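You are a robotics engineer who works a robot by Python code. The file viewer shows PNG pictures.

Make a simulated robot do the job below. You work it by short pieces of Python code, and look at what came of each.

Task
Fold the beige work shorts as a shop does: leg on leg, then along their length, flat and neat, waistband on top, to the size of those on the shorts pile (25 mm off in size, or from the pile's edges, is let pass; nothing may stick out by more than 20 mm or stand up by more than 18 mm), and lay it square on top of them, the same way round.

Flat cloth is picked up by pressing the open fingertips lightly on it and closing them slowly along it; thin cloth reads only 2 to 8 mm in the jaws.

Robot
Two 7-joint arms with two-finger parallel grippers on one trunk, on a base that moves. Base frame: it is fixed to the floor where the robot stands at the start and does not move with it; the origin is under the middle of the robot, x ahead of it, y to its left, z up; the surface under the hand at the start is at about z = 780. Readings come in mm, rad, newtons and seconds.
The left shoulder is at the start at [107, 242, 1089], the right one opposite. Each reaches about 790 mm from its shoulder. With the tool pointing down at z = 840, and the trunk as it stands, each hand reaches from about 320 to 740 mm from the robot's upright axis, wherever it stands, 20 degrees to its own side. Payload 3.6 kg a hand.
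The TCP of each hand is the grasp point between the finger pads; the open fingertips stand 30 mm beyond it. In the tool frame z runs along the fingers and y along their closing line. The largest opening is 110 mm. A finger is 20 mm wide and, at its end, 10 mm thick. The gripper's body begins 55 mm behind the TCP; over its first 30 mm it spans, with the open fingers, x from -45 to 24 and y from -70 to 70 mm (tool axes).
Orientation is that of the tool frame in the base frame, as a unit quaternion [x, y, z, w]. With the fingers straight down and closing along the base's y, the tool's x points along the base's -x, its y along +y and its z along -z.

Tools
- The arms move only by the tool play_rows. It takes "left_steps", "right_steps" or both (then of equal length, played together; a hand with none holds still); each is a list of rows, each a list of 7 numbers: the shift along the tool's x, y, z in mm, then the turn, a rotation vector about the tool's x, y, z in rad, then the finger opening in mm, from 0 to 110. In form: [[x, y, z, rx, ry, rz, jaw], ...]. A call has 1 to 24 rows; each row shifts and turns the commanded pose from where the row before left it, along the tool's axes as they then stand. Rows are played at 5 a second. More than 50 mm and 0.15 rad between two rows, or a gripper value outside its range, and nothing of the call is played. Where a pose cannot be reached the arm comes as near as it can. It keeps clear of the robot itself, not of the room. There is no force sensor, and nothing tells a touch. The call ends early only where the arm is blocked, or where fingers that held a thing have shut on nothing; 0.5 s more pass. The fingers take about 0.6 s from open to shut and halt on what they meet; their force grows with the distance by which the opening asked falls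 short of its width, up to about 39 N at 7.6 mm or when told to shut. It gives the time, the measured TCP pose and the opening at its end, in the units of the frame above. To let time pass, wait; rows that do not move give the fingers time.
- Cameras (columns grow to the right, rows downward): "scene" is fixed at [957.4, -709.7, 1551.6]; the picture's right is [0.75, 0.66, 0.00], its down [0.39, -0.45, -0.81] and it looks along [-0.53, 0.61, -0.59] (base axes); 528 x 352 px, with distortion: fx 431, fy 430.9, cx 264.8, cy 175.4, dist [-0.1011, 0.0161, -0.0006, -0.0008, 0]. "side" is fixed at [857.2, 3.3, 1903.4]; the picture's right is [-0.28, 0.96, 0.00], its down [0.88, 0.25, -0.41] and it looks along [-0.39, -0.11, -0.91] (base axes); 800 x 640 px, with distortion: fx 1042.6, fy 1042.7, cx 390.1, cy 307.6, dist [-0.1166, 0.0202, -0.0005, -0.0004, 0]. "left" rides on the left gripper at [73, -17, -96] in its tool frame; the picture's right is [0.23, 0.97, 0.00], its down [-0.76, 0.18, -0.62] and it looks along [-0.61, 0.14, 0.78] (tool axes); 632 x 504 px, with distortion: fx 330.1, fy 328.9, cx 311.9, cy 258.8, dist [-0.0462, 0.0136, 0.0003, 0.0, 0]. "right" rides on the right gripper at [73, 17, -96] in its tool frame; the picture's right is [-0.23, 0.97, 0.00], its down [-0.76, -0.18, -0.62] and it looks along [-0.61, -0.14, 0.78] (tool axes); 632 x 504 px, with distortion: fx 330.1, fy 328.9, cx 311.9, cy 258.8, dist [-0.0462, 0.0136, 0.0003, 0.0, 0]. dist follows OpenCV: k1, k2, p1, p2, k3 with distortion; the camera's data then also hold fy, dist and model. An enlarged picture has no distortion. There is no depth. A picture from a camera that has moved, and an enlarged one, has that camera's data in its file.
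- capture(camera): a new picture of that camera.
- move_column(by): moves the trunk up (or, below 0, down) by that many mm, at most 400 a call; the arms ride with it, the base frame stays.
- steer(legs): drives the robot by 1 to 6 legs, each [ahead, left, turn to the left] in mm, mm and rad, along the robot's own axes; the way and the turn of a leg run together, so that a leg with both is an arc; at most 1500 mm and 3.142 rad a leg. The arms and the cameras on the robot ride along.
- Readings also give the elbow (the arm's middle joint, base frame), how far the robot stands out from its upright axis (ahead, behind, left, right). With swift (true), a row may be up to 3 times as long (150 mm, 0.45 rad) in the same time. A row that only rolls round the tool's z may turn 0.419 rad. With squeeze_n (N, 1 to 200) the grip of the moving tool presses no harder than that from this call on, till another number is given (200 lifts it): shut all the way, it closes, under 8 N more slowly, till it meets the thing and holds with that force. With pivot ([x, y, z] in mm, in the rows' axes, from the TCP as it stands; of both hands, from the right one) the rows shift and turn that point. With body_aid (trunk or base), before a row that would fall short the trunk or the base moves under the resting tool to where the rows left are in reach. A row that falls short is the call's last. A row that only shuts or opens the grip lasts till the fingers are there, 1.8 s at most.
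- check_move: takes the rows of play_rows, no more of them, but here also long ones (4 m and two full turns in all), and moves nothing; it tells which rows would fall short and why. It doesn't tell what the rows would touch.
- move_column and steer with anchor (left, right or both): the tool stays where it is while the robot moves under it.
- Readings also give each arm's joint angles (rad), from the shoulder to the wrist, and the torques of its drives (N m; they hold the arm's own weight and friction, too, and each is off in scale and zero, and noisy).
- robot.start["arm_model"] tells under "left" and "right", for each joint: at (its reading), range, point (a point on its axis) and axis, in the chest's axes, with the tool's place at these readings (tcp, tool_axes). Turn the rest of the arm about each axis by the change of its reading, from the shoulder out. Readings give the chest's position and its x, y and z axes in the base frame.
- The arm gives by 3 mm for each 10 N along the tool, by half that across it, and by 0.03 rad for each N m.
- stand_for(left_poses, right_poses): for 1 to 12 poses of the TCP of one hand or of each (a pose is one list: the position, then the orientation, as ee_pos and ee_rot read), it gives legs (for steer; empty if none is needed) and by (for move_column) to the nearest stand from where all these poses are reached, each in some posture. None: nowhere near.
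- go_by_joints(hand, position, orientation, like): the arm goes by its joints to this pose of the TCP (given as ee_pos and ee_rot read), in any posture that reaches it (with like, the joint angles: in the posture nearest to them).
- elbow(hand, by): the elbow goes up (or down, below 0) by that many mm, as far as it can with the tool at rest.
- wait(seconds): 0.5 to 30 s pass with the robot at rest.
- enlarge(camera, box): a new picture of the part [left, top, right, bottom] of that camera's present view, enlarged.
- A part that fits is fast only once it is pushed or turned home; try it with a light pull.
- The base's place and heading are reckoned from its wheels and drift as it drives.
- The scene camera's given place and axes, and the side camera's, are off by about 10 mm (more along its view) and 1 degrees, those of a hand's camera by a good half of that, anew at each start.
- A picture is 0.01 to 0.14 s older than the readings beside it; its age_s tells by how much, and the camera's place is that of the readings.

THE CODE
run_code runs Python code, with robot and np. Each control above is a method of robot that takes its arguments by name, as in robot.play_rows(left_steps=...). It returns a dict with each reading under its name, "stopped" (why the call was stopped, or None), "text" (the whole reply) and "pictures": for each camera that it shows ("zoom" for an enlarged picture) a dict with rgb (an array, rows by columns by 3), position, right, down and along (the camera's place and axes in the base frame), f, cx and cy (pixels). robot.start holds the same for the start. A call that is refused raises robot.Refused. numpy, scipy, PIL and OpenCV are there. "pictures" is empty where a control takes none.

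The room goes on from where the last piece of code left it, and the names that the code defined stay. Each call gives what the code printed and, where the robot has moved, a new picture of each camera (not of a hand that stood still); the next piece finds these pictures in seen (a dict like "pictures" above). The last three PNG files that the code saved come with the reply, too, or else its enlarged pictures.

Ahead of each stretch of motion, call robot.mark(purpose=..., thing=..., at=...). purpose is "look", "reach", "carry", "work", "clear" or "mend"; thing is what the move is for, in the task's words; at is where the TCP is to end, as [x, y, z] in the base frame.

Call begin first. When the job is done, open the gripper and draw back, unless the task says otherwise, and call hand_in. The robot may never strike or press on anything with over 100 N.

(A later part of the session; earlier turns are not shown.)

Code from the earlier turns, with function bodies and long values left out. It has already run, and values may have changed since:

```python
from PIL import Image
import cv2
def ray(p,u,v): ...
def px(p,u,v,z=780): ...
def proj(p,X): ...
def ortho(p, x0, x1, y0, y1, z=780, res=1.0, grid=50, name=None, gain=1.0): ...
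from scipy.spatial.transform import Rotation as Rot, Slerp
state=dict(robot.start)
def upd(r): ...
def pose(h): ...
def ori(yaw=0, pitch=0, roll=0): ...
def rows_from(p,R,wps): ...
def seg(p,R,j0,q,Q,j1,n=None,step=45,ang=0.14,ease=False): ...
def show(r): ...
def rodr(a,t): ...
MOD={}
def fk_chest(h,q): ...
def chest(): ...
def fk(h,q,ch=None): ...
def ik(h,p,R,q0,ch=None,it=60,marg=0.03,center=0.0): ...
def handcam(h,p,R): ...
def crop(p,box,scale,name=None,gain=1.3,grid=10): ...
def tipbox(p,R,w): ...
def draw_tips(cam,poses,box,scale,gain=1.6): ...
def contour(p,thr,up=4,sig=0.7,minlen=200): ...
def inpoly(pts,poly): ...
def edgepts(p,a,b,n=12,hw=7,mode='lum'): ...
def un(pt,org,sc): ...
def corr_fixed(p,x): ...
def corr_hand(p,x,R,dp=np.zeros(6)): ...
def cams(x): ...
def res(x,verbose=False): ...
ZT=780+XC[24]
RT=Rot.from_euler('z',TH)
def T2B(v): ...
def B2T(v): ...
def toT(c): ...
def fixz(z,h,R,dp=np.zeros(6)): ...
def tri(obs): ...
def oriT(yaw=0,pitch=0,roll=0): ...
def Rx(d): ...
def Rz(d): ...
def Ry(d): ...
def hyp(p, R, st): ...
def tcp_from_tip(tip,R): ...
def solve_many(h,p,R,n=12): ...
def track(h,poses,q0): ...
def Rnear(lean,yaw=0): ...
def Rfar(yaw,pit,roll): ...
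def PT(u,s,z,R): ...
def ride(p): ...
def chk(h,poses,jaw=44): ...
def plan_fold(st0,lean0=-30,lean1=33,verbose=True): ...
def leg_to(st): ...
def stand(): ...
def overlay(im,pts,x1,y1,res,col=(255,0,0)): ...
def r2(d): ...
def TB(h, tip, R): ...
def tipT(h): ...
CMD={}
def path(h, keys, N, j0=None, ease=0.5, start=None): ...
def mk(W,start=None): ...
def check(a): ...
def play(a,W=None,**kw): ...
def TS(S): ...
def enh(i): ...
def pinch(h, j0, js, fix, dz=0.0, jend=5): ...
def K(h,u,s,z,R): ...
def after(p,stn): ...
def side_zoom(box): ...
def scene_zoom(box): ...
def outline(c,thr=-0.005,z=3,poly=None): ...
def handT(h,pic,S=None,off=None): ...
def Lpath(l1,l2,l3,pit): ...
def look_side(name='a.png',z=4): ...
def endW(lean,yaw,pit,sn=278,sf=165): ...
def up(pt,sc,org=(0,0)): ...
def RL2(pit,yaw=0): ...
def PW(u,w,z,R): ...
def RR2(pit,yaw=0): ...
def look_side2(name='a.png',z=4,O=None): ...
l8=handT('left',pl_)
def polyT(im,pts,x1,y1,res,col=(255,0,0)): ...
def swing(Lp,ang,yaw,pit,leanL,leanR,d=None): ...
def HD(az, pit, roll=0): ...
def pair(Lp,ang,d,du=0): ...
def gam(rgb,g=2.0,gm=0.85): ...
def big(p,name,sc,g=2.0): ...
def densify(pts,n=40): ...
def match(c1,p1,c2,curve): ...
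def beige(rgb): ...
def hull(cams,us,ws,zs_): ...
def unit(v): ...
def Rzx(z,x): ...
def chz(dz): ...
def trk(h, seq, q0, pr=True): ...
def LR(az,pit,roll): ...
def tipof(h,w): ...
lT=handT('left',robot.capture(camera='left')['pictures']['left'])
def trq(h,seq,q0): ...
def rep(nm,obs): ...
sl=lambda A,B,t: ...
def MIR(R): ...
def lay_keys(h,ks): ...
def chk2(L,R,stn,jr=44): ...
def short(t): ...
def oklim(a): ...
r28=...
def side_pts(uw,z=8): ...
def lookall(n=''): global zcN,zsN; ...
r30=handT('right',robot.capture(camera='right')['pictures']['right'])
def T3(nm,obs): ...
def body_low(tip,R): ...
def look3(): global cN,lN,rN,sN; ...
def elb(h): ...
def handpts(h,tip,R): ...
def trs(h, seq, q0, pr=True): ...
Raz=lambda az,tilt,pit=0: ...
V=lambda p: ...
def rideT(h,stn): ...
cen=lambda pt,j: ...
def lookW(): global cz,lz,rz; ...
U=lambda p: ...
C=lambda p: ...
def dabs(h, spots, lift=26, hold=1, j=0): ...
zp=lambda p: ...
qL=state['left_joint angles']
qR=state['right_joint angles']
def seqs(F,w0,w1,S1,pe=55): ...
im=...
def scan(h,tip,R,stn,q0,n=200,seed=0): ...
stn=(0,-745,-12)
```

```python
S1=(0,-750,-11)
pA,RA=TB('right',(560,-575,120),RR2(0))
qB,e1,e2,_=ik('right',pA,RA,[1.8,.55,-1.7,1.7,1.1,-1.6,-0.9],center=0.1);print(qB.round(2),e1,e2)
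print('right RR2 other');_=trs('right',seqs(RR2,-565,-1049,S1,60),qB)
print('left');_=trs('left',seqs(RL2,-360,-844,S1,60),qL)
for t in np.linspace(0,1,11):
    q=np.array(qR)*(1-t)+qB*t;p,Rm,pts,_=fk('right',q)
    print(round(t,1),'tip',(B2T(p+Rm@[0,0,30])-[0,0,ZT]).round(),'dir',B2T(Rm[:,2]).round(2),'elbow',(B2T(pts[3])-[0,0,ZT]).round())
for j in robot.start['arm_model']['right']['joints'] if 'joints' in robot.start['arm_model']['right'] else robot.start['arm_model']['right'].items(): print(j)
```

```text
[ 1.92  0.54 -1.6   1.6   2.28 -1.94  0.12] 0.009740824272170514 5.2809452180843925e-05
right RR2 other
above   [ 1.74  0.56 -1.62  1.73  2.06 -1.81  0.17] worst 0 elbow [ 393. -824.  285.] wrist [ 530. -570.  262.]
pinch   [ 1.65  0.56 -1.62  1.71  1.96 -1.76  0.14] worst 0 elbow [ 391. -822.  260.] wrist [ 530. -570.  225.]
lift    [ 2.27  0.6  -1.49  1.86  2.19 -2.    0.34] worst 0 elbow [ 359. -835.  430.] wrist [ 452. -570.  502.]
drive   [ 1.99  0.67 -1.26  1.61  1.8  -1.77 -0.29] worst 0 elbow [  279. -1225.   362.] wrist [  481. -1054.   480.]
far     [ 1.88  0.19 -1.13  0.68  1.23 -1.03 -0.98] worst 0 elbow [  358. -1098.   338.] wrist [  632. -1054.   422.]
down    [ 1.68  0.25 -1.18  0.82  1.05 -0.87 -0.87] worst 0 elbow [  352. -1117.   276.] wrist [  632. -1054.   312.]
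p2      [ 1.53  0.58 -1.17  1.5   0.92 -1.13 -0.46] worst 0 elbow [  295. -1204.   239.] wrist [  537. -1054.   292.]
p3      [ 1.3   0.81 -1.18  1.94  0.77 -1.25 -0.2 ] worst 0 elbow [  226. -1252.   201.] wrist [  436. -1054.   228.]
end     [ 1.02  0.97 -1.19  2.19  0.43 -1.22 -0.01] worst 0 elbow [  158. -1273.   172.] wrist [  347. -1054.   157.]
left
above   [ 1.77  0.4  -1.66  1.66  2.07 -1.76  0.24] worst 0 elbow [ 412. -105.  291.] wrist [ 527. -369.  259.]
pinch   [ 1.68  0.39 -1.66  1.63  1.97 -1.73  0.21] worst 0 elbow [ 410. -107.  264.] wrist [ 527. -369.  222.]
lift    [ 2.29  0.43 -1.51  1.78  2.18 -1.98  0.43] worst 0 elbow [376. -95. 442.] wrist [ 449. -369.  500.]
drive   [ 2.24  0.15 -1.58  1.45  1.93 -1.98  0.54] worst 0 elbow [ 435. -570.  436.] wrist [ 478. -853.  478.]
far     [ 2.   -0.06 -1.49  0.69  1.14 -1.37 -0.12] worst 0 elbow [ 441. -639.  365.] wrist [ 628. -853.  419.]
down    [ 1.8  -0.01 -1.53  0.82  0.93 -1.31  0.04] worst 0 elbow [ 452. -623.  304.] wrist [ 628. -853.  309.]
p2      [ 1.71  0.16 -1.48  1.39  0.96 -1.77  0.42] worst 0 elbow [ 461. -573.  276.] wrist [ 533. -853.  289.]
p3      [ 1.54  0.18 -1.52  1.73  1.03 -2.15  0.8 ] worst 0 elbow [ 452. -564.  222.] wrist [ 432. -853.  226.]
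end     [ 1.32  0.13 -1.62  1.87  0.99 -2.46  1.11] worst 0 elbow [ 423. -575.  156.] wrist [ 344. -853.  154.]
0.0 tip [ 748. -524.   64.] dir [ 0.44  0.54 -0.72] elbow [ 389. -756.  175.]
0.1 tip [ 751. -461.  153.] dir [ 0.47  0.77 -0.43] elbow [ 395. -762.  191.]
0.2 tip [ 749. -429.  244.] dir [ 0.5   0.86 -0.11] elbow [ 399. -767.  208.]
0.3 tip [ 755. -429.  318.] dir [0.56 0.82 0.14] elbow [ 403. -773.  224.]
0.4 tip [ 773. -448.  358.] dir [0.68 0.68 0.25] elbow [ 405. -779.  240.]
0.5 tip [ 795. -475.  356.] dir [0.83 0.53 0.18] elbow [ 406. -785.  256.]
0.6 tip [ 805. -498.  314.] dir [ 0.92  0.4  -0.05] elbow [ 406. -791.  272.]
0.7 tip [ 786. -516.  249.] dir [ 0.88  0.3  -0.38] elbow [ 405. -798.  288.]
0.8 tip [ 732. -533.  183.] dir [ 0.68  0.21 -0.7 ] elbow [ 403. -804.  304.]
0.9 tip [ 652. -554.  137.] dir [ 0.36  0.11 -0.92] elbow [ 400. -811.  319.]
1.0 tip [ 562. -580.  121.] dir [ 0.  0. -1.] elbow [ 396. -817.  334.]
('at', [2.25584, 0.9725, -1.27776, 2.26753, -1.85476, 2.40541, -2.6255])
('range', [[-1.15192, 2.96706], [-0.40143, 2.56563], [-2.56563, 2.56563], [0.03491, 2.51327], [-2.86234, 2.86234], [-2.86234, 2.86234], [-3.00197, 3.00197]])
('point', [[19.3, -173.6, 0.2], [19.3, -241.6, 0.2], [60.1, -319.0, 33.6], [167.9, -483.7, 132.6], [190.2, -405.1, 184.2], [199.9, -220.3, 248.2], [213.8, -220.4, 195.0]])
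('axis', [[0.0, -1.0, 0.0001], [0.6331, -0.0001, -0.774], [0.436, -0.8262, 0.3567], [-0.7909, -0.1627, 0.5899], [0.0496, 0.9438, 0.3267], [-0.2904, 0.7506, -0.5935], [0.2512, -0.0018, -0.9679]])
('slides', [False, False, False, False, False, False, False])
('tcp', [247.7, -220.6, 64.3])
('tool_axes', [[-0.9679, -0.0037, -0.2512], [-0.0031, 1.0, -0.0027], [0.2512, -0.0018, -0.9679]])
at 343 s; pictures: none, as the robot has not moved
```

```python
from scipy.spatial.distance import cdist
def RtoT(Rm): return RT.inv()*Rot.from_matrix(Rm)
Lp=handpts('left',tipT('left'),RT.inv()*pose('left')[1])
for tip,pit in[((560,-572,160),0),((560,-572,215),0),((580,-572,200),15),((600,-572,200),25),((590,-572,170),25),((600,-572,150),35)]:
    pA,RA=TB('right',tip,RR2(pit));qB,e1,e2,pts=ik('right',pA,RA,[1.75,.55,-1.4,1.7,2.1,-1.9,0.1])
    p0=pose('right')[0];dev=0;zmin=1e9;gap=1e9;umax=0
    for t in np.linspace(0,1,41):
        q=np.array(qR)*(1-t)+qB*t;p,Rm,_,_=fk('right',q)
        s=np.clip((p-p0)@(pA-p0)/np.sum((pA-p0)**2),0,1);dev=max(dev,np.linalg.norm(p-p0-s*(pA-p0)))
        tp=B2T(p+Rm@[0,0,30])-[0,0,ZT];P=handpts('right',tp,RtoT(Rm));zmin=min(zmin,P[:,2].min());gap=min(gap,cdist(P,Lp).min());umax=max(umax,P[:,0].max())
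    print(tip,pit,qB.round(2),'elbow',(B2T(pts[3])-[0,0,ZT]).round(),'dev',round(dev),'zmin',round(zmin),'gap',round(gap),'umax',round(umax))
```

```text
(560, -572, 160) 0 [ 1.93  0.52 -1.49  1.57  2.39 -2.11  0.21] elbow [ 398. -812.  341.] dev 276 zmin 52 gap 125 umax 819
(560, -572, 215) 0 [ 2.06  0.5  -1.51  1.51  2.54 -2.19  0.24] elbow [ 394. -805.  377.] dev 272 zmin 52 gap 126 umax 824
(580, -572, 200) 15 [ 1.97  0.57 -1.43  1.72  2.18 -2.04  0.25] elbow [ 389. -826.  353.] dev 268 zmin 52 gap 123 umax 796
(600, -572, 200) 25 [ 1.92  0.6  -1.41  1.8   1.94 -1.96  0.25] elbow [ 387. -833.  341.] dev 256 zmin 52 gap 124 umax 782
(590, -572, 170) 25 [ 1.87  0.62 -1.43  1.87  1.87 -1.93  0.28] elbow [ 385. -839.  325.] dev 268 zmin 52 gap 119 umax 773
(600, -572, 150) 35 [ 1.77  0.65 -1.43  1.99  1.58 -1.86  0.33] elbow [ 380. -848.  298.] dev 263 zmin 52 gap 107 umax 770
at 343 s; pictures: none, as the robot has not moved
```

```python
res=[]
p0=pose('right')[0]
for u in(620,680,740):
  for z in(200,260,320):
    for pit in(30,45,60):
      for yaw in(0,20):
        tip=(u,-560,z);Rt=RR2(pit,yaw)
        pA,RA=TB('right',tip,Rt);qB,e1,e2,pts=ik('right',pA,RA,[1.7,.5,-1.3,1.6,1.5,-1.6,0.1])
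        if e1>1: continue
        dev=0
        for t in np.linspace(0,1,21):
            q=np.array(qR)*(1-t)+qB*t;p,Rm,_,_=fk('right',q)
            s=np.clip((p-p0)@(pA-p0)/np.sum((pA-p0)**2),0,1);dev=max(dev,np.linalg.norm(p-p0-s*(pA-p0)))
        res.append((round(dev),tip,pit,yaw,qB.round(2),(B2T(pts[3])-[0,0,ZT]).round()))
for r_ in sorted(res,key=lambda r:r[0])[:30]: print(r_)
```

```text
(114, (740, -560, 320), 60, 20, array([ 1.8 ,  0.58, -1.14,  1.56,  1.32, -1.32, -0.57]), array([ 390., -831.,  314.]))
(129, (740, -560, 320), 45, 20, array([ 1.91,  0.45, -1.14,  1.29,  1.64, -1.6 , -0.64]), array([ 405., -793.,  347.]))
(129, (740, -560, 320), 60, 0, array([ 1.9 ,  0.47, -1.29,  1.55,  1.21, -1.62, -0.03]), array([ 404., -797.,  340.]))
(130, (740, -560, 260), 60, 20, array([ 1.69,  0.62, -1.18,  1.62,  1.19, -1.21, -0.54]), array([ 384., -840.,  284.]))
(133, (740, -560, 320), 45, 0, array([ 1.98,  0.36, -1.26,  1.29,  1.55, -1.77, -0.16]), array([ 411., -766.,  364.]))
(140, (740, -560, 320), 30, 0, array([ 2.07,  0.19, -1.26,  0.87,  1.83, -1.93, -0.31]), array([ 414., -714.,  393.]))
(143, (680, -560, 320), 60, 20, array([ 1.81,  0.7 , -1.16,  1.84,  1.35, -1.43, -0.36]), array([ 371., -862.,  317.]))
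(143, (740, -560, 260), 45, 20, array([ 1.8 ,  0.5 , -1.18,  1.39,  1.53, -1.49, -0.62]), array([ 402., -807.,  314.]))
(143, (740, -560, 320), 30, 20, array([ 2.03,  0.25, -1.18,  0.87,  1.9 , -1.87, -0.72]), array([ 414., -733.,  384.]))
(145, (740, -560, 200), 60, 20, array([ 1.59,  0.64, -1.23,  1.64,  1.04, -1.1 , -0.51]), array([ 377., -845.,  255.]))
(148, (740, -560, 260), 60, 0, array([ 1.79,  0.5 , -1.33,  1.62,  1.08, -1.56,  0.03]), array([ 403., -805.,  307.]))
(151, (740, -560, 260), 30, 20, array([ 1.91,  0.33, -1.21,  1.04,  1.81, -1.76, -0.69]), array([ 417., -756.,  347.]))
(152, (740, -560, 260), 30, 0, array([ 1.96,  0.27, -1.29,  1.04,  1.75, -1.85, -0.26]), array([ 419., -737.,  358.]))
(152, (740, -560, 260), 45, 0, array([ 1.87,  0.41, -1.3 ,  1.39,  1.44, -1.69, -0.11]), array([ 411., -779.,  332.]))
(155, (680, -560, 260), 60, 20, array([ 1.69,  0.73, -1.2 ,  1.9 ,  1.19, -1.33, -0.33]), array([ 365., -870.,  287.]))
(160, (680, -560, 320), 45, 20, array([ 1.92,  0.58, -1.16,  1.61,  1.7 , -1.69, -0.41]), array([ 388., -830.,  347.]))
(160, (680, -560, 320), 60, 0, array([ 1.94,  0.56, -1.32,  1.82,  1.32, -1.79,  0.19]), array([ 391., -824.,  348.]))
(161, (740, -560, 200), 45, 20, array([ 1.7 ,  0.53, -1.22,  1.45,  1.42, -1.38, -0.62]), array([ 397., -816.,  283.]))
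(165, (740, -560, 200), 60, 0, array([ 1.68,  0.51, -1.37,  1.64,  0.94, -1.49,  0.07]), array([ 399., -809.,  274.]))
(167, (680, -560, 200), 60, 20, array([ 1.58,  0.75, -1.25,  1.92,  1.01, -1.23, -0.3 ]), array([ 357., -875.,  257.]))
(167, (680, -560, 320), 45, 0, array([ 2.  ,  0.48, -1.28,  1.6 ,  1.66, -1.91,  0.09]), array([ 398., -801.,  369.]))
(167, (740, -560, 200), 30, 20, array([ 1.8 ,  0.37, -1.23,  1.14,  1.72, -1.65, -0.69]), array([ 416., -769.,  313.]))
(170, (740, -560, 200), 30, 0, array([ 1.85,  0.31, -1.32,  1.14,  1.65, -1.75, -0.24]), array([ 420., -750.,  324.]))
(171, (740, -560, 200), 45, 0, array([ 1.77,  0.43, -1.33,  1.45,  1.32, -1.6 , -0.09]), array([ 410., -787.,  299.]))
(173, (620, -560, 320), 60, 20, array([ 1.84,  0.79, -1.16,  2.08,  1.41, -1.55, -0.17]), array([ 354., -884.,  324.]))
(173, (680, -560, 320), 30, 20, array([ 2.03,  0.43, -1.22,  1.3 ,  2.01, -1.94, -0.44]), array([ 401., -788.,  379.]))
(174, (680, -560, 260), 45, 20, array([ 1.81,  0.62, -1.2 ,  1.7 ,  1.57, -1.58, -0.4 ]), array([ 384., -842.,  314.]))
(174, (680, -560, 320), 30, 0, array([ 2.08,  0.37, -1.3 ,  1.29,  1.98, -2.05, -0.01]), array([ 403., -768.,  393.]))
(177, (680, -560, 260), 60, 0, array([ 1.82,  0.59, -1.37,  1.89,  1.17, -1.74,  0.24]), array([ 391., -831.,  315.]))
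(184, (620, -560, 260), 60, 20, array([ 1.71,  0.82, -1.22,  2.14,  1.22, -1.46, -0.14]), array([ 347., -892.,  292.]))
at 343 s; pictures: none, as the robot has not moved
```

```python
print(state['t'])
pA,RA=TB('right',(735,-560,205),RR2(45,0));qB,e1,e2,pts=ik('right',pA,RA,[1.77,.43,-1.33,1.45,1.32,-1.6,-0.09]);print(qB.round(2),e1)
p0=pose('right')[0];dev=0;zmin=1e9;gap=1e9;umax=0
for t in np.linspace(0,1,41):
    q=np.array(qR)*(1-t)+qB*t;p,Rm,_,_=fk('right',q)
    s=np.clip((p-p0)@(pA-p0)/np.sum((pA-p0)**2),0,1);dev=max(dev,np.linalg.norm(p-p0-s*(pA-p0)))
    tp=B2T(p+Rm@[0,0,30])-[0,0,ZT];P=handpts('right',tp,RtoT(Rm));zmin=min(zmin,P[:,2].min());gap=min(gap,cdist(P,Lp).min());umax=max(umax,P[:,0].max())
print('dev',round(dev),'zmin',round(zmin),'gap',round(gap),'umax',round(umax))
if dev<190 and gap>80 and umax<880:
    robot.mark(purpose='reach',thing='beige work shorts',at=[float(x) for x in TB('right',(531,-565,3),RR2(0))[0]])
    try:
        r=upd(robot.go_by_joints(hand='right',position=[float(x) for x in pA],orientation=[float(x) for x in RA.as_quat()],like=[float(x) for x in qB]))
        CMD['right']=pose('right')
        print(r['stopped'],r['t'],tipT('right').round(1),r['right_joint angles'],elb('right').round(),r['chest position'],tipT('left').round(1))
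    except robot.Refused as e: print('refused',e)
lookall()
```

```text
342.9
[ 1.78  0.44 -1.33  1.47  1.33 -1.62 -0.07] 0.014642648640966404
dev 172 zmin 52 gap 142 umax 823
None 347.4 [ 734.6 -560.3  204.1] [1.752, 0.438, -1.297, 1.473, 1.325, -1.649, -0.073] [ 409. -789.  297.] [200.5, -403.9, 1094.0] [ 530.9 -333.7   44.4]
at 347 s; pictures: scene, right, side, a.png, c.png
```

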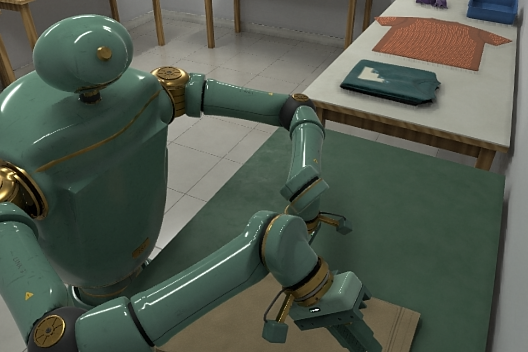

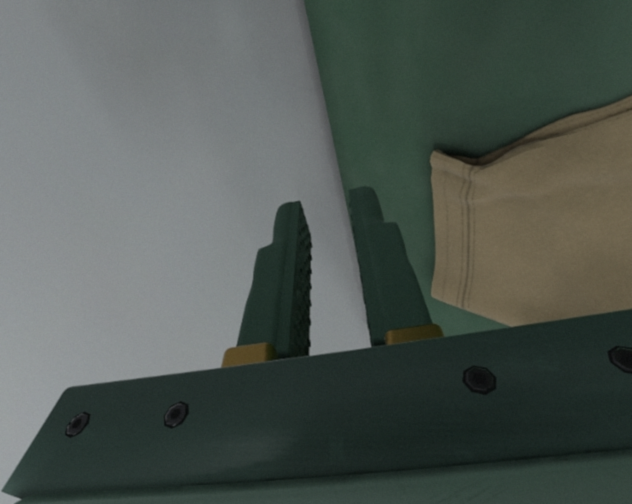

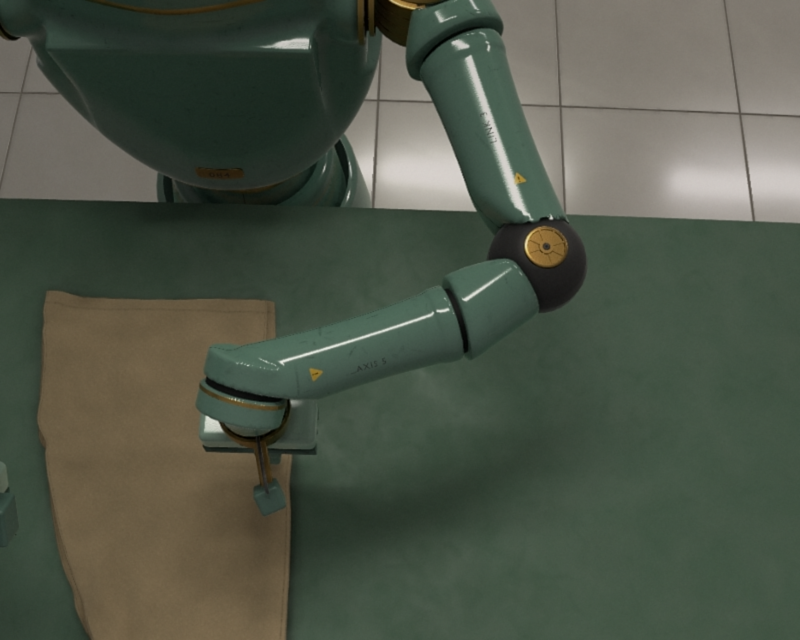

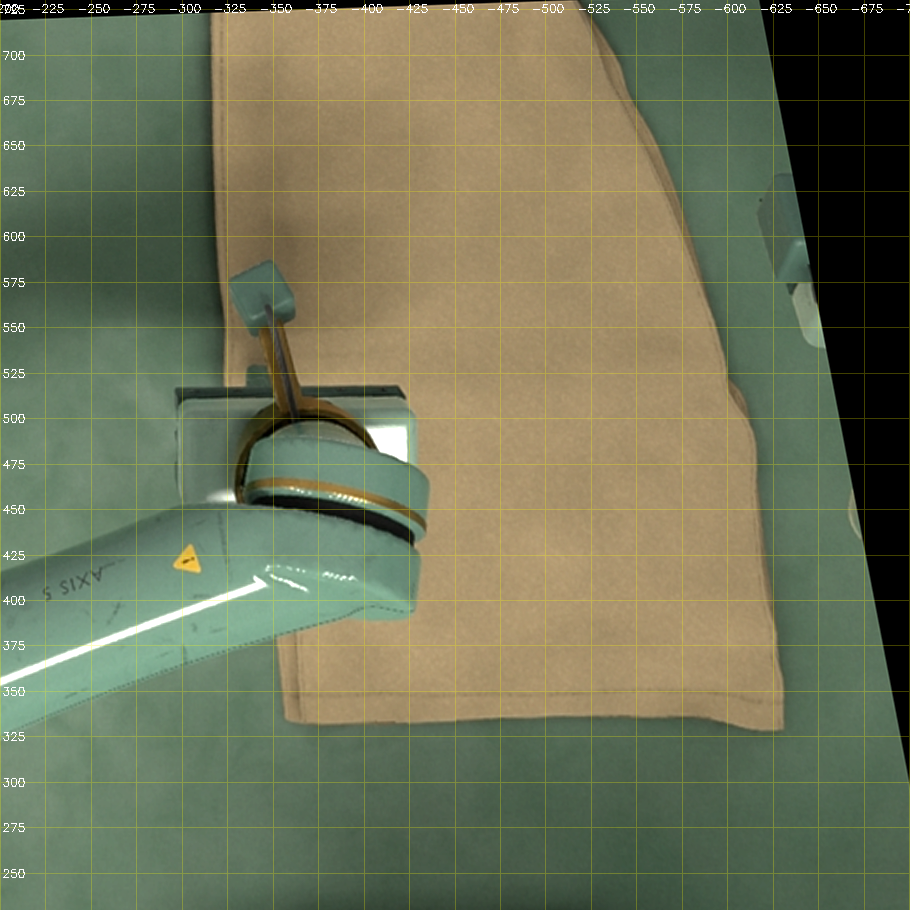

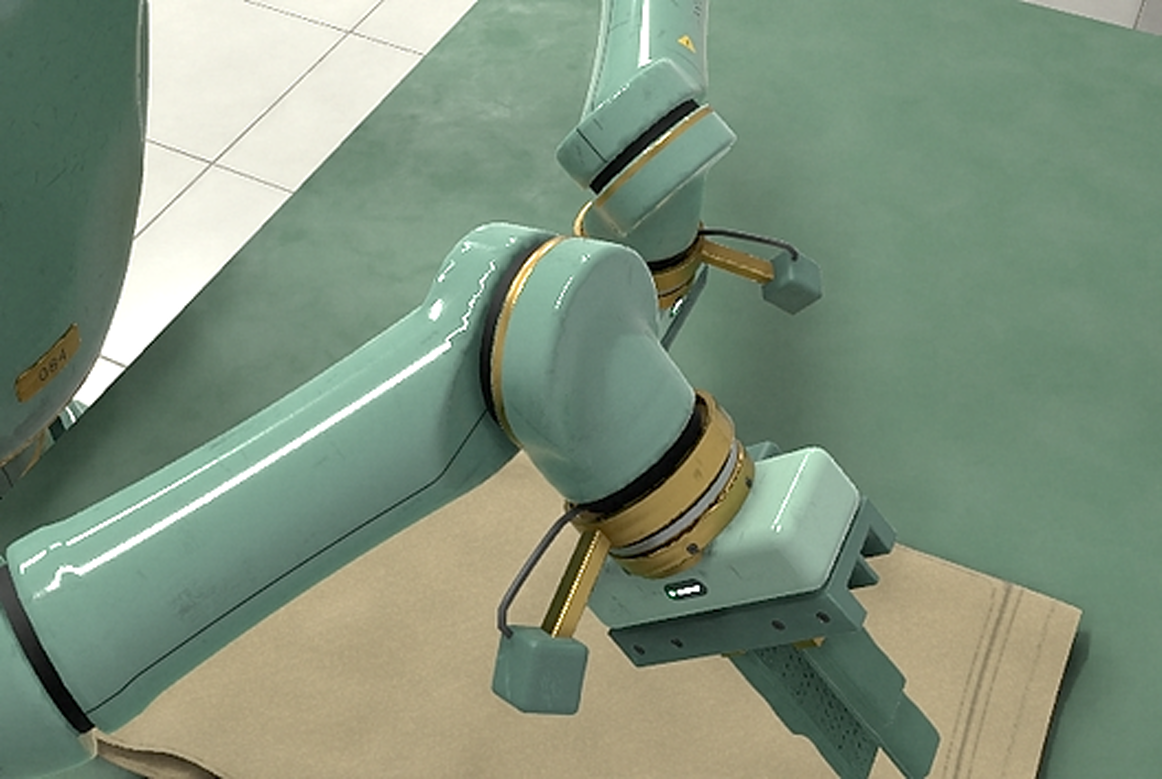

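```python
PL=np.array([526.,-366.]);PR=np.array([531.,-565.]);JO=80
RLp=RL2(0,1.5);RRp=RR2(0,1.5)
N=14
W={'left':path('left',[(0.55,*TB('left',(528,-352,48),sl(Rfar(0,0,0),RLp,0.58)),55),(1,*TB('left',(*PL,24),RLp),JO)],N,ease=0.3,start=CMD['left']),
   'right':path('right',[(0.55,*TB('right',(590,-565,115),RR2(17,1)),55),(1,*TB('right',(*PR,24),RRp),JO)],N,ease=0.5)}
a=mk(W,CMD)
gap=min(cdist(handpts('left',tipof('left',l),RT.inv()*l[1]),handpts('right',tipof('right',r_),RT.inv()*r_[1])).min() for l,r_ in zip(W['left'],W['right']));print('gap',gap)
if oklim(a) and check(a):
    robot.mark(purpose='reach',thing='beige work shorts',at=[float(x) for x in TB('left',(*PL,2),RLp)[0]])
    r=play(a,W);print(elb('left').round(),elb('right').round())
    lz=handT('left',robot.capture(camera='left')['pictures']['left']);big(lz,'a.png',1.6,2.0)
    rz=handT('right',robot.capture(camera='right')['pictures']['right']);big(rz,'b.png',1.6,2.0)
    zsN=side_zoom([0,200,660,640]);im=ortho(zsN,300,730,-700,-250,z=ZT+8,res=0.5,gain=1.7,grid=25);Image.fromarray(im).save('c.png')
```

```text
left 14 max step 4.8 0.137
right 14 max step 24.4 0.078
gap 94.91042203484596
every row is in reach
stopped None t 351.0 chest [200.5, -403.9, 1094.1]
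left tip [ 526.6 -365.6   23.4] width 79.9 q [1.806, 0.368, -1.761, 1.644, 2.04, -1.651, 0.232] tau [21.85, 0.2, 5.1, 1.26, 0.05, -0.01, -0.16]
   off from aim [ 0.6  0.3 -0.6] [ 0.002 -0.001  0.003]
right tip [ 532.1 -564.5   23.7] width 81.0 q [1.599, 0.553, -1.475, 1.714, 2.0, -1.92, 0.178] tau [16.77, 0.33, 6.6, 0.76, -0.04, -0.12, -0.07]
   off from aim [ 0.9  0.5 -0.3] [ 0.001 -0.006 -0.003]
[ 415. -113.  299.] [ 390. -821.  250.]
at 351 s; pictures: scene, right, left, side, a.png, b.png, c.png
```

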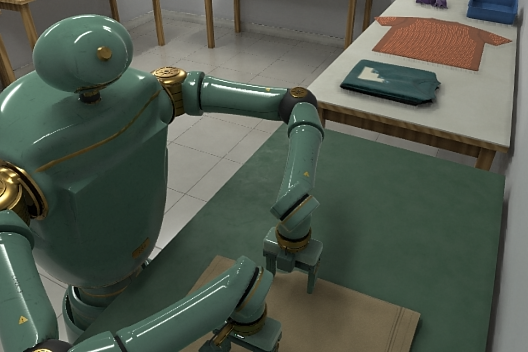

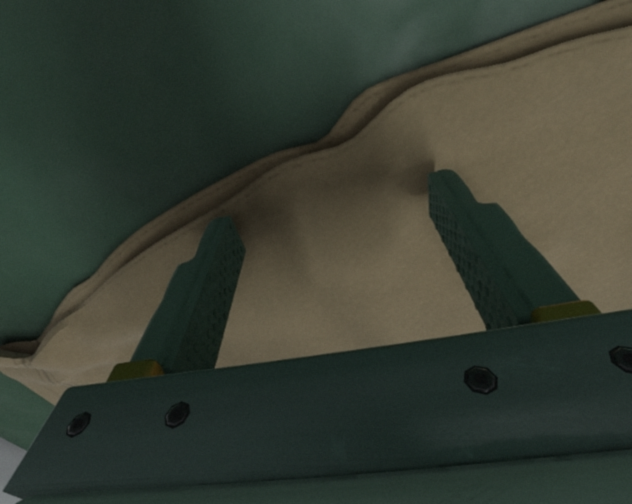

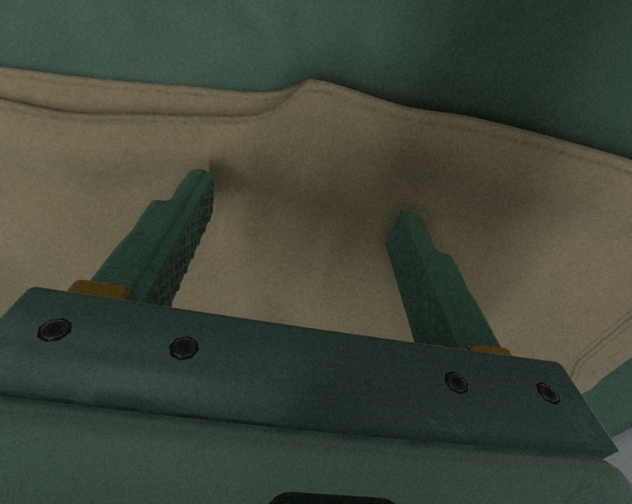

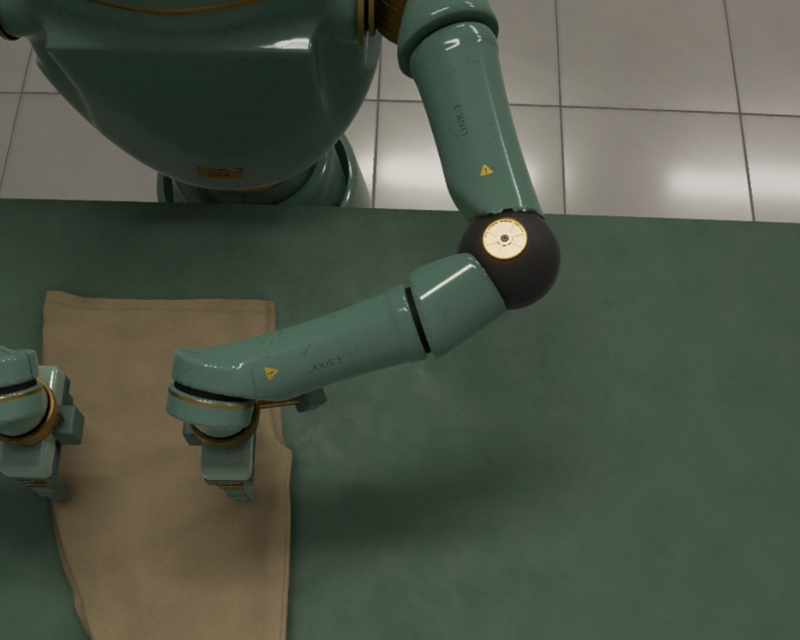

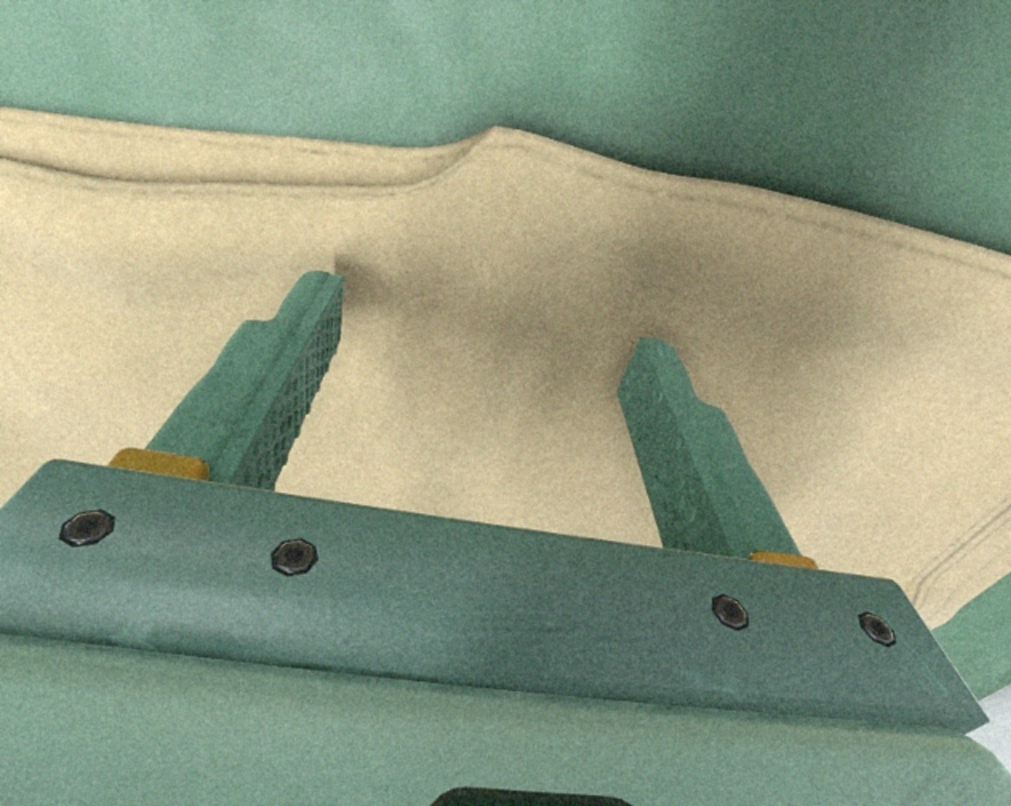

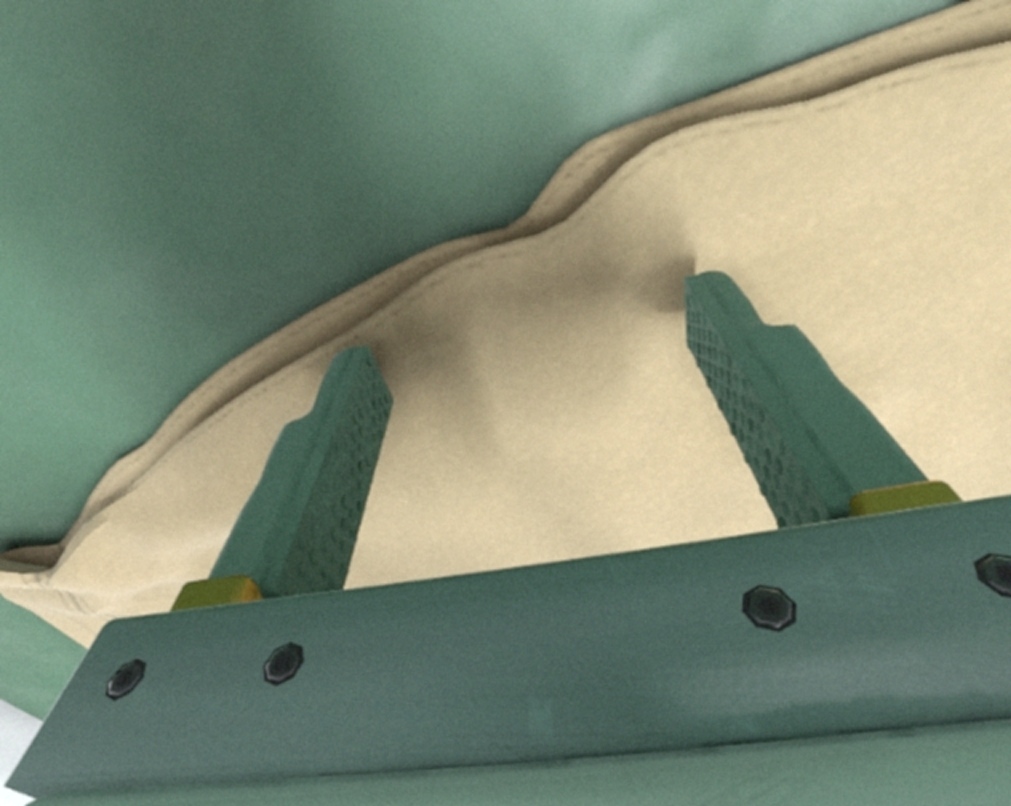

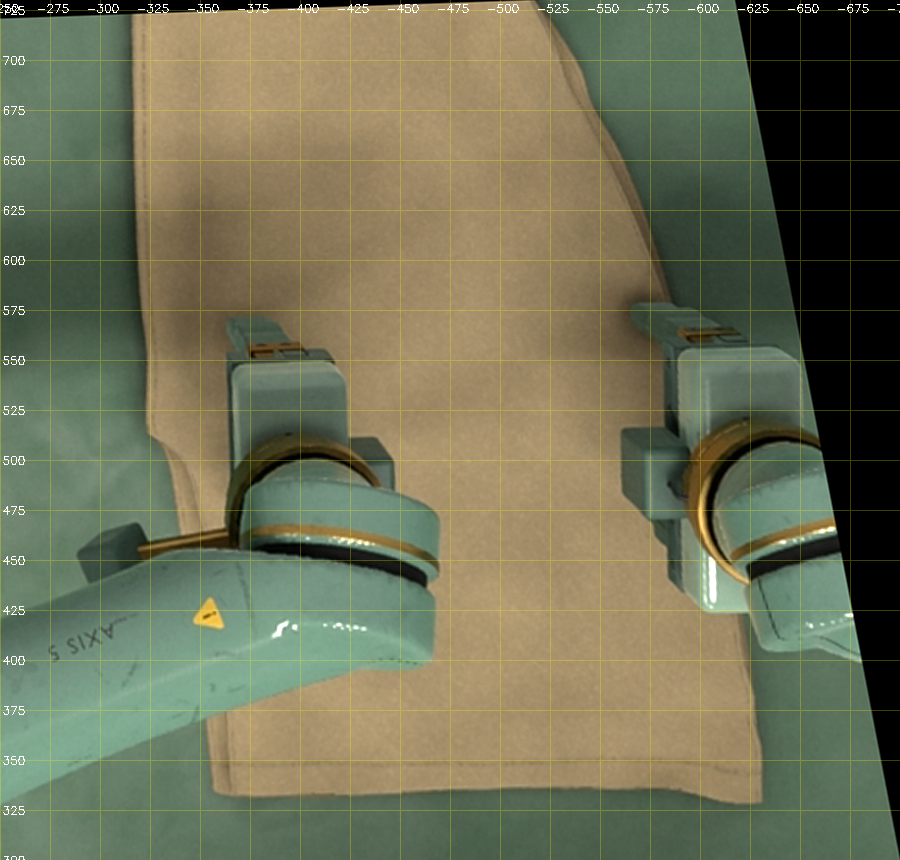

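```python
PL=np.array([526.,-364.]);PR=np.array([530.,-557.])
W={'left':[(*TB('left',(526,-365,15),RLp),JO),(*TB('left',(*PL,8),RLp),JO),(*TB('left',(*PL,3.5),RLp),JO),(*TB('left',(*PL,1.8),RLp),JO)],
   'right':[(*TB('right',(530.5,-560,16),RRp),JO),(*TB('right',(*PR,9),RRp),JO),(*TB('right',(*PR,4.5),RRp),JO),(*TB('right',(*PR,2.5),RRp),JO)]}
tq0={h:np.array(state[h+'_joint torques']) for h in W}
a=mk(W)
if oklim(a) and check(a):
    r=play(a,W)
    for h in W: print(h,(np.array(state[h+'_joint torques'])-tq0[h]).round(2))
    lz=handT('left',robot.enlarge(camera='left',box=[130,40,500,330])['pictures']['zoom']);big(lz,'a.png',1.5,2.0)
    rz=handT('right',robot.enlarge(camera='right',box=[130,40,500,330])['pictures']['zoom']);big(rz,'b.png',1.5,2.0)
```

```text
left 4 max step 8.4 0.003
right 4 max step 9.0 0.006
every row is in reach
stopped None t 352.3 chest [199.7, -404.2, 1094.2]
left tip [ 526.2 -364.4    3.9] width 79.7 q [1.763, 0.367, -1.768, 1.628, 1.991, -1.623, 0.215] tau [19.32, -0.16, 3.6, 0.71, -0.03, -0.02, -0.08]
   off from aim [ 0.1 -0.4  2.1] [ 0.002 -0.001  0.003]
right tip [ 530.1 -557.4    5.3] width 79.9 q [1.559, 0.531, -1.48, 1.693, 1.951, -1.89, 0.161] tau [13.9, 0.56, 4.97, 0.18, 0.07, -0.04, -0.06]
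   off from aim [ 0.1 -0.4  2.8] [-0.    -0.     0.003]
left [-2.53 -0.36 -1.5  -0.55 -0.08 -0.01  0.08]
right [-2.87  0.23 -1.63 -0.58  0.11  0.08  0.01]
at 352 s; pictures: scene, right, left, side, a.png, b.png
```

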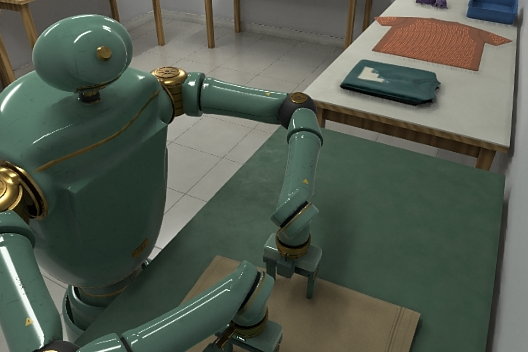

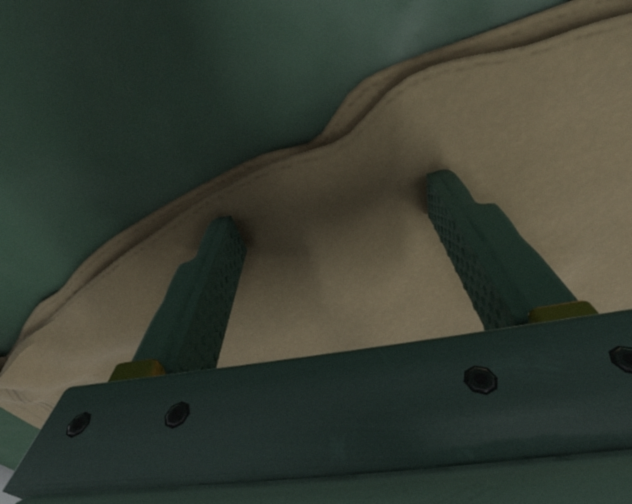

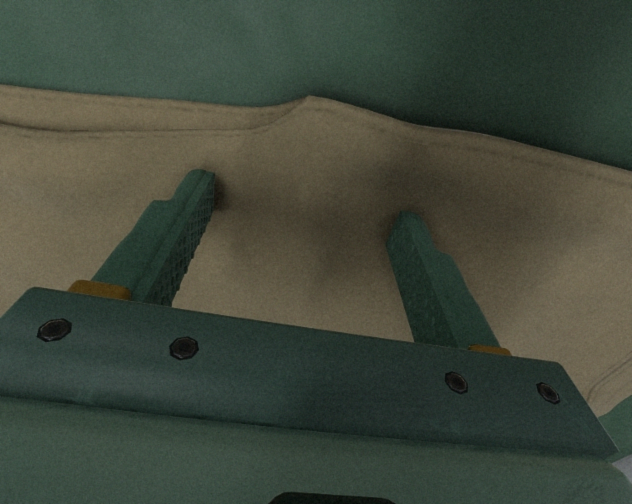

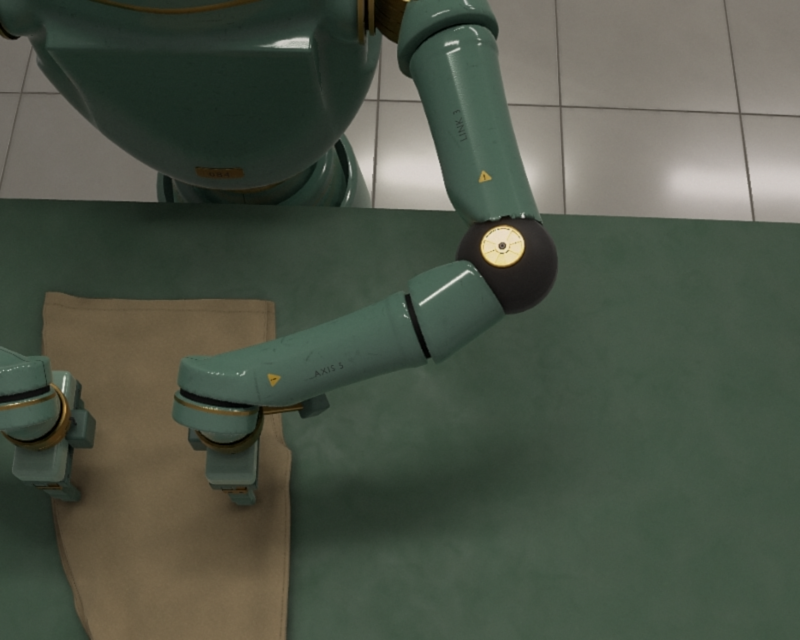

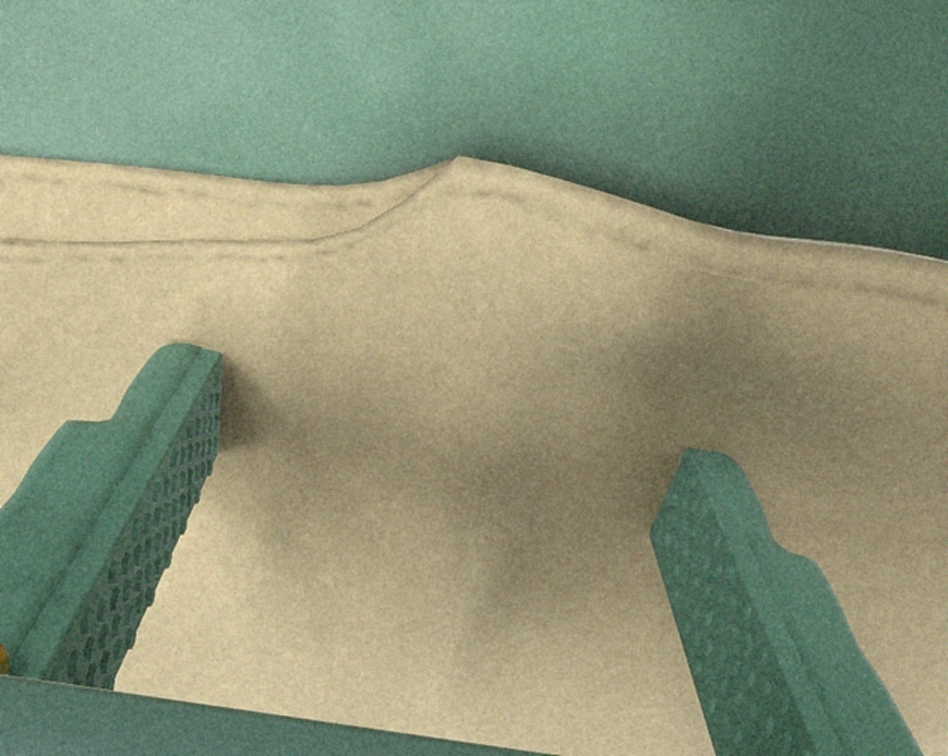

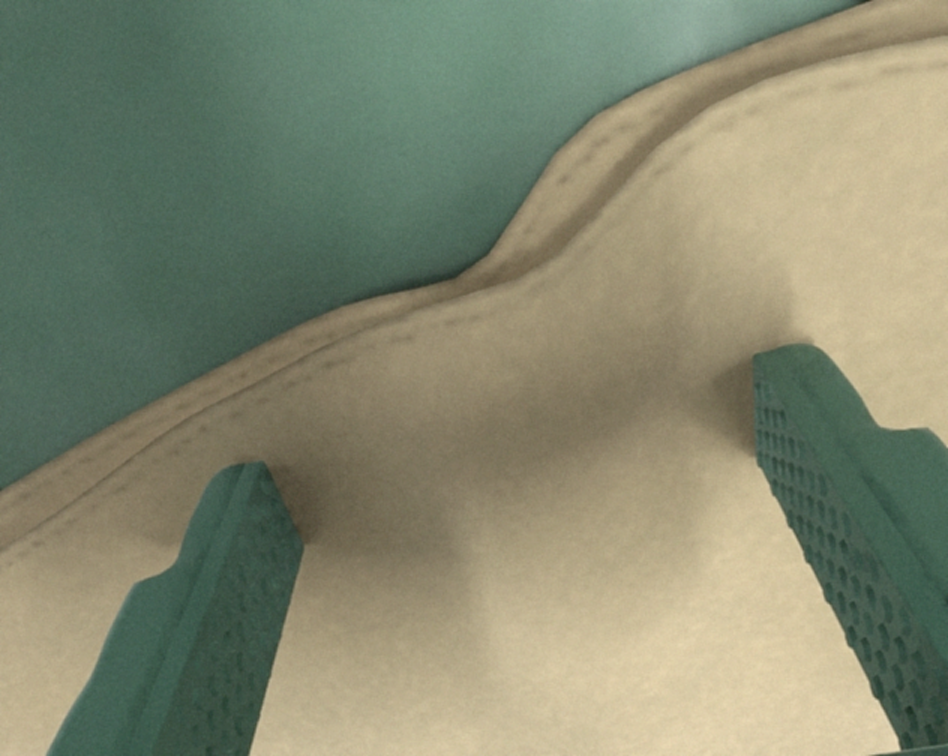

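```python
robot.mark(purpose='work',thing='beige work shorts',at=[float(x) for x in CMD['left'][0]])
js=list(range(76,35,-4))
W={h:[(*CMD[h],j) for j in js] for h in('left','right')}
a=mk(W,CMD)
r=play(a,W)
def lookR(box=[130,40,500,330],sc=1.5):
    global lz,rz
    lz=handT('left',robot.enlarge(camera='left',box=box)['pictures']['zoom']);big(lz,'a.png',sc,2.0)
    rz=handT('right',robot.enlarge(camera='right',box=box)['pictures']['zoom']);big(rz,'b.png',sc,2.0)
lookR([130,0,500,290])
```

```text
left 11 max step 0.0 0.0
right 11 max step 0.0 0.0
stopped None t 356.9 chest [199.8, -404.2, 1094.2]
left tip [ 526.  -364.3    3.8] width 34.9 q [1.763, 0.37, -1.766, 1.634, 1.986, -1.621, 0.215] tau [18.4, -1.07, 3.56, 1.28, 0.07, 0.1, -0.06]
   off from aim [-0.1 -0.3  2. ] [ 0.001 -0.006 -0.   ]
right tip [ 529.9 -557.1    5.5] width 35.6 q [1.559, 0.531, -1.48, 1.696, 1.948, -1.888, 0.159] tau [14.01, 0.38, 5.28, 0.51, 0.09, -0.06, -0.08]
   off from aim [-0.2 -0.1  3. ] [ 0.003 -0.002  0.007]
at 357 s; pictures: scene, right, left, side, a.png, b.png
```

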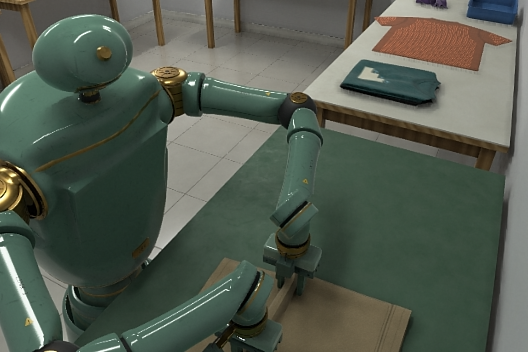

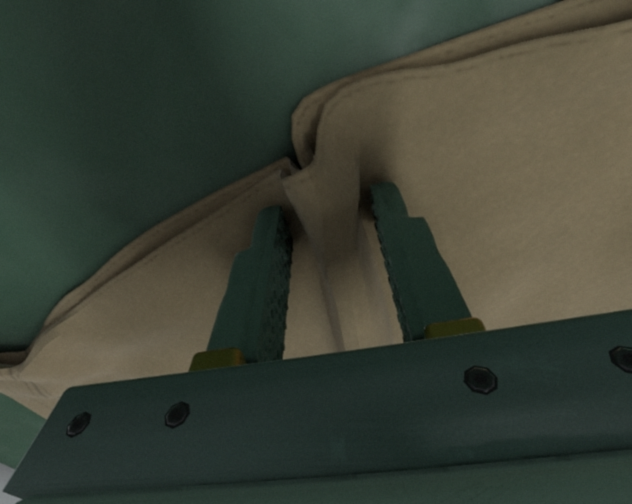

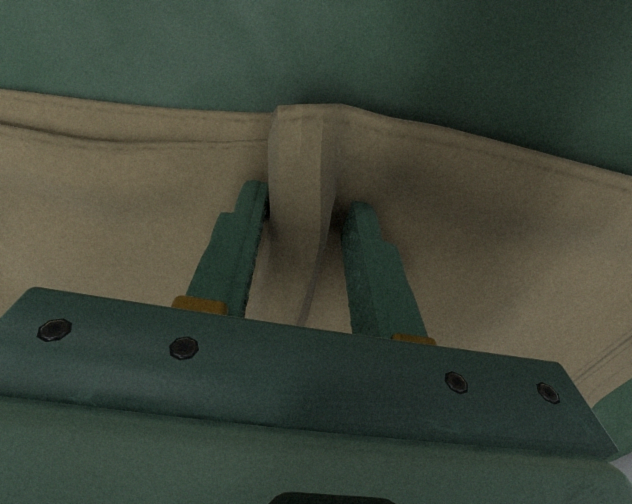

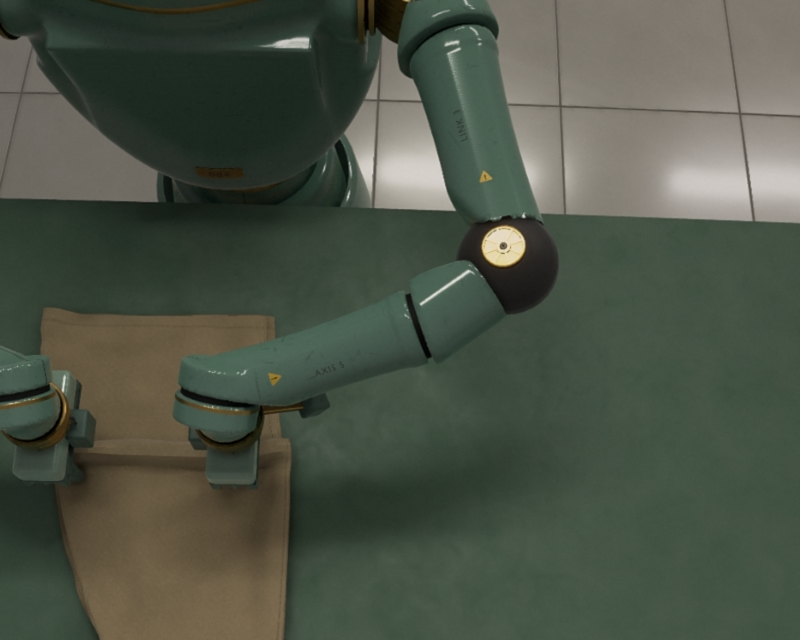

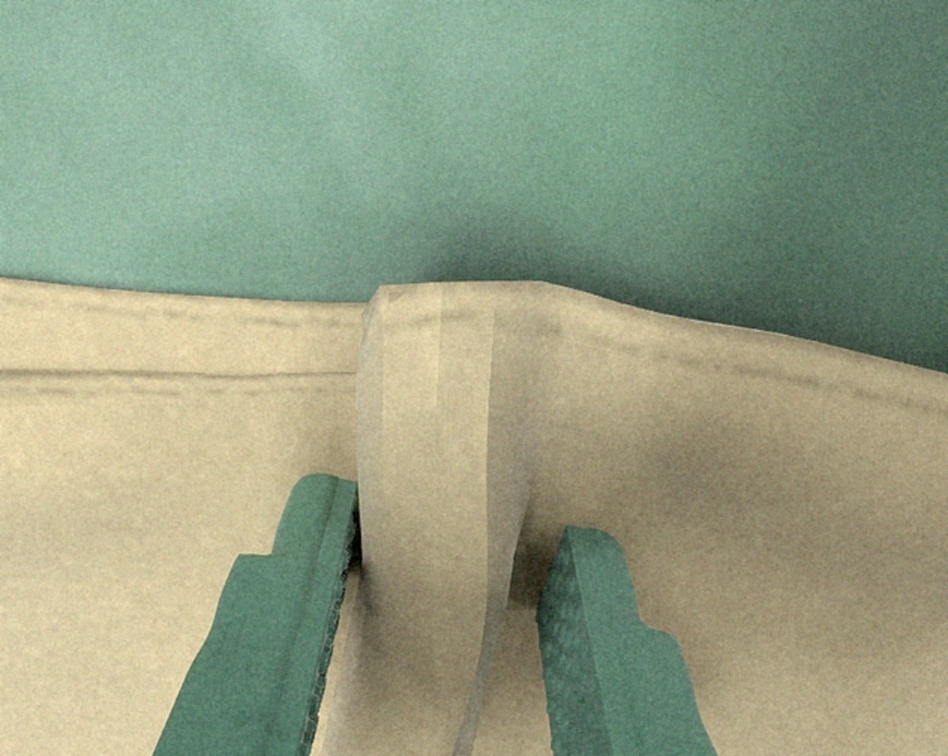

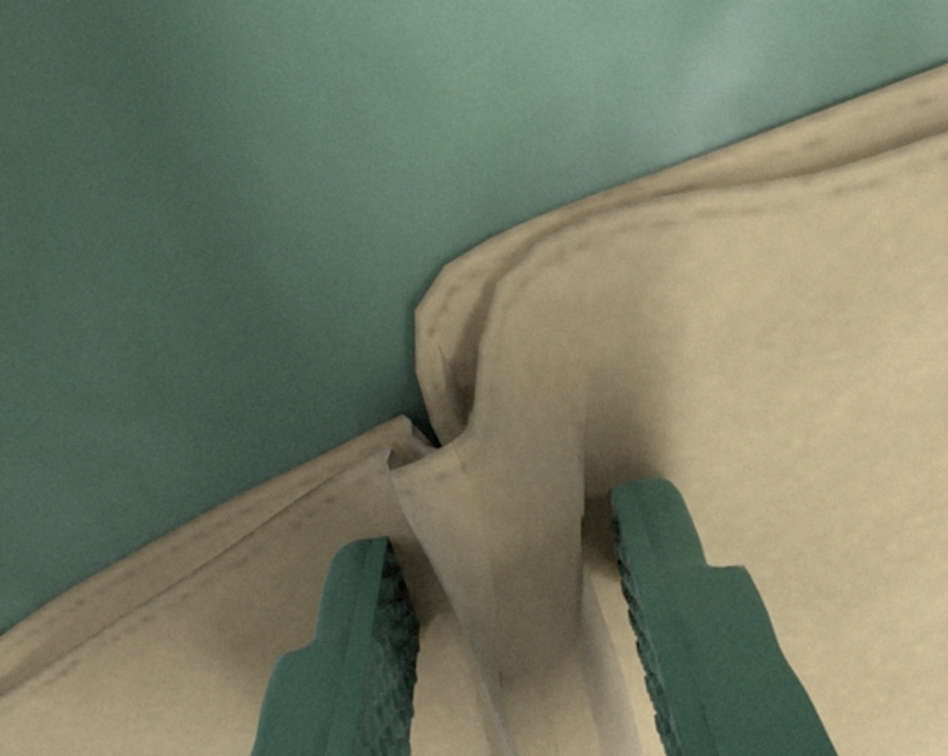

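```python
js=[31,27,23,19,15,11,6,0]
W={h:[(*CMD[h],j) for j in js] for h in('left','right')}
a=mk(W,CMD)
r=play(a,W)
lookR([180,40,450,260])
zsN=side_zoom([0,200,660,640]);im=ortho(zsN,300,730,-700,-250,z=ZT+8,res=0.5,gain=1.7,grid=25);Image.fromarray(im).save('c.png')
```

```text
left 8 max step 0.0 0.0
right 8 max step 0.0 0.0
stopped None t 364.9 chest [199.7, -404.2, 1094.2]
left tip [ 526.3 -364.5    5.3] width 10.4 q [1.765, 0.372, -1.765, 1.635, 1.986, -1.621, 0.216] tau [16.49, 0.01, 3.29, 1.2, 0.11, -0.04, -0.12]
   off from aim [ 0.  -0.4  3.5] [-0.    -0.007 -0.   ]
right tip [ 530.1 -557.1    5.7] width 8.5 q [1.56, 0.531, -1.48, 1.693, 1.951, -1.89, 0.155] tau [13.38, 0.56, 4.84, 0.74, 0.23, -0.18, -0.1]
   off from aim [ 0.1 -0.1  3.2] [ 0.002 -0.001  0.007]
at 365 s; pictures: scene, right, left, side, a.png, b.png, c.png
```

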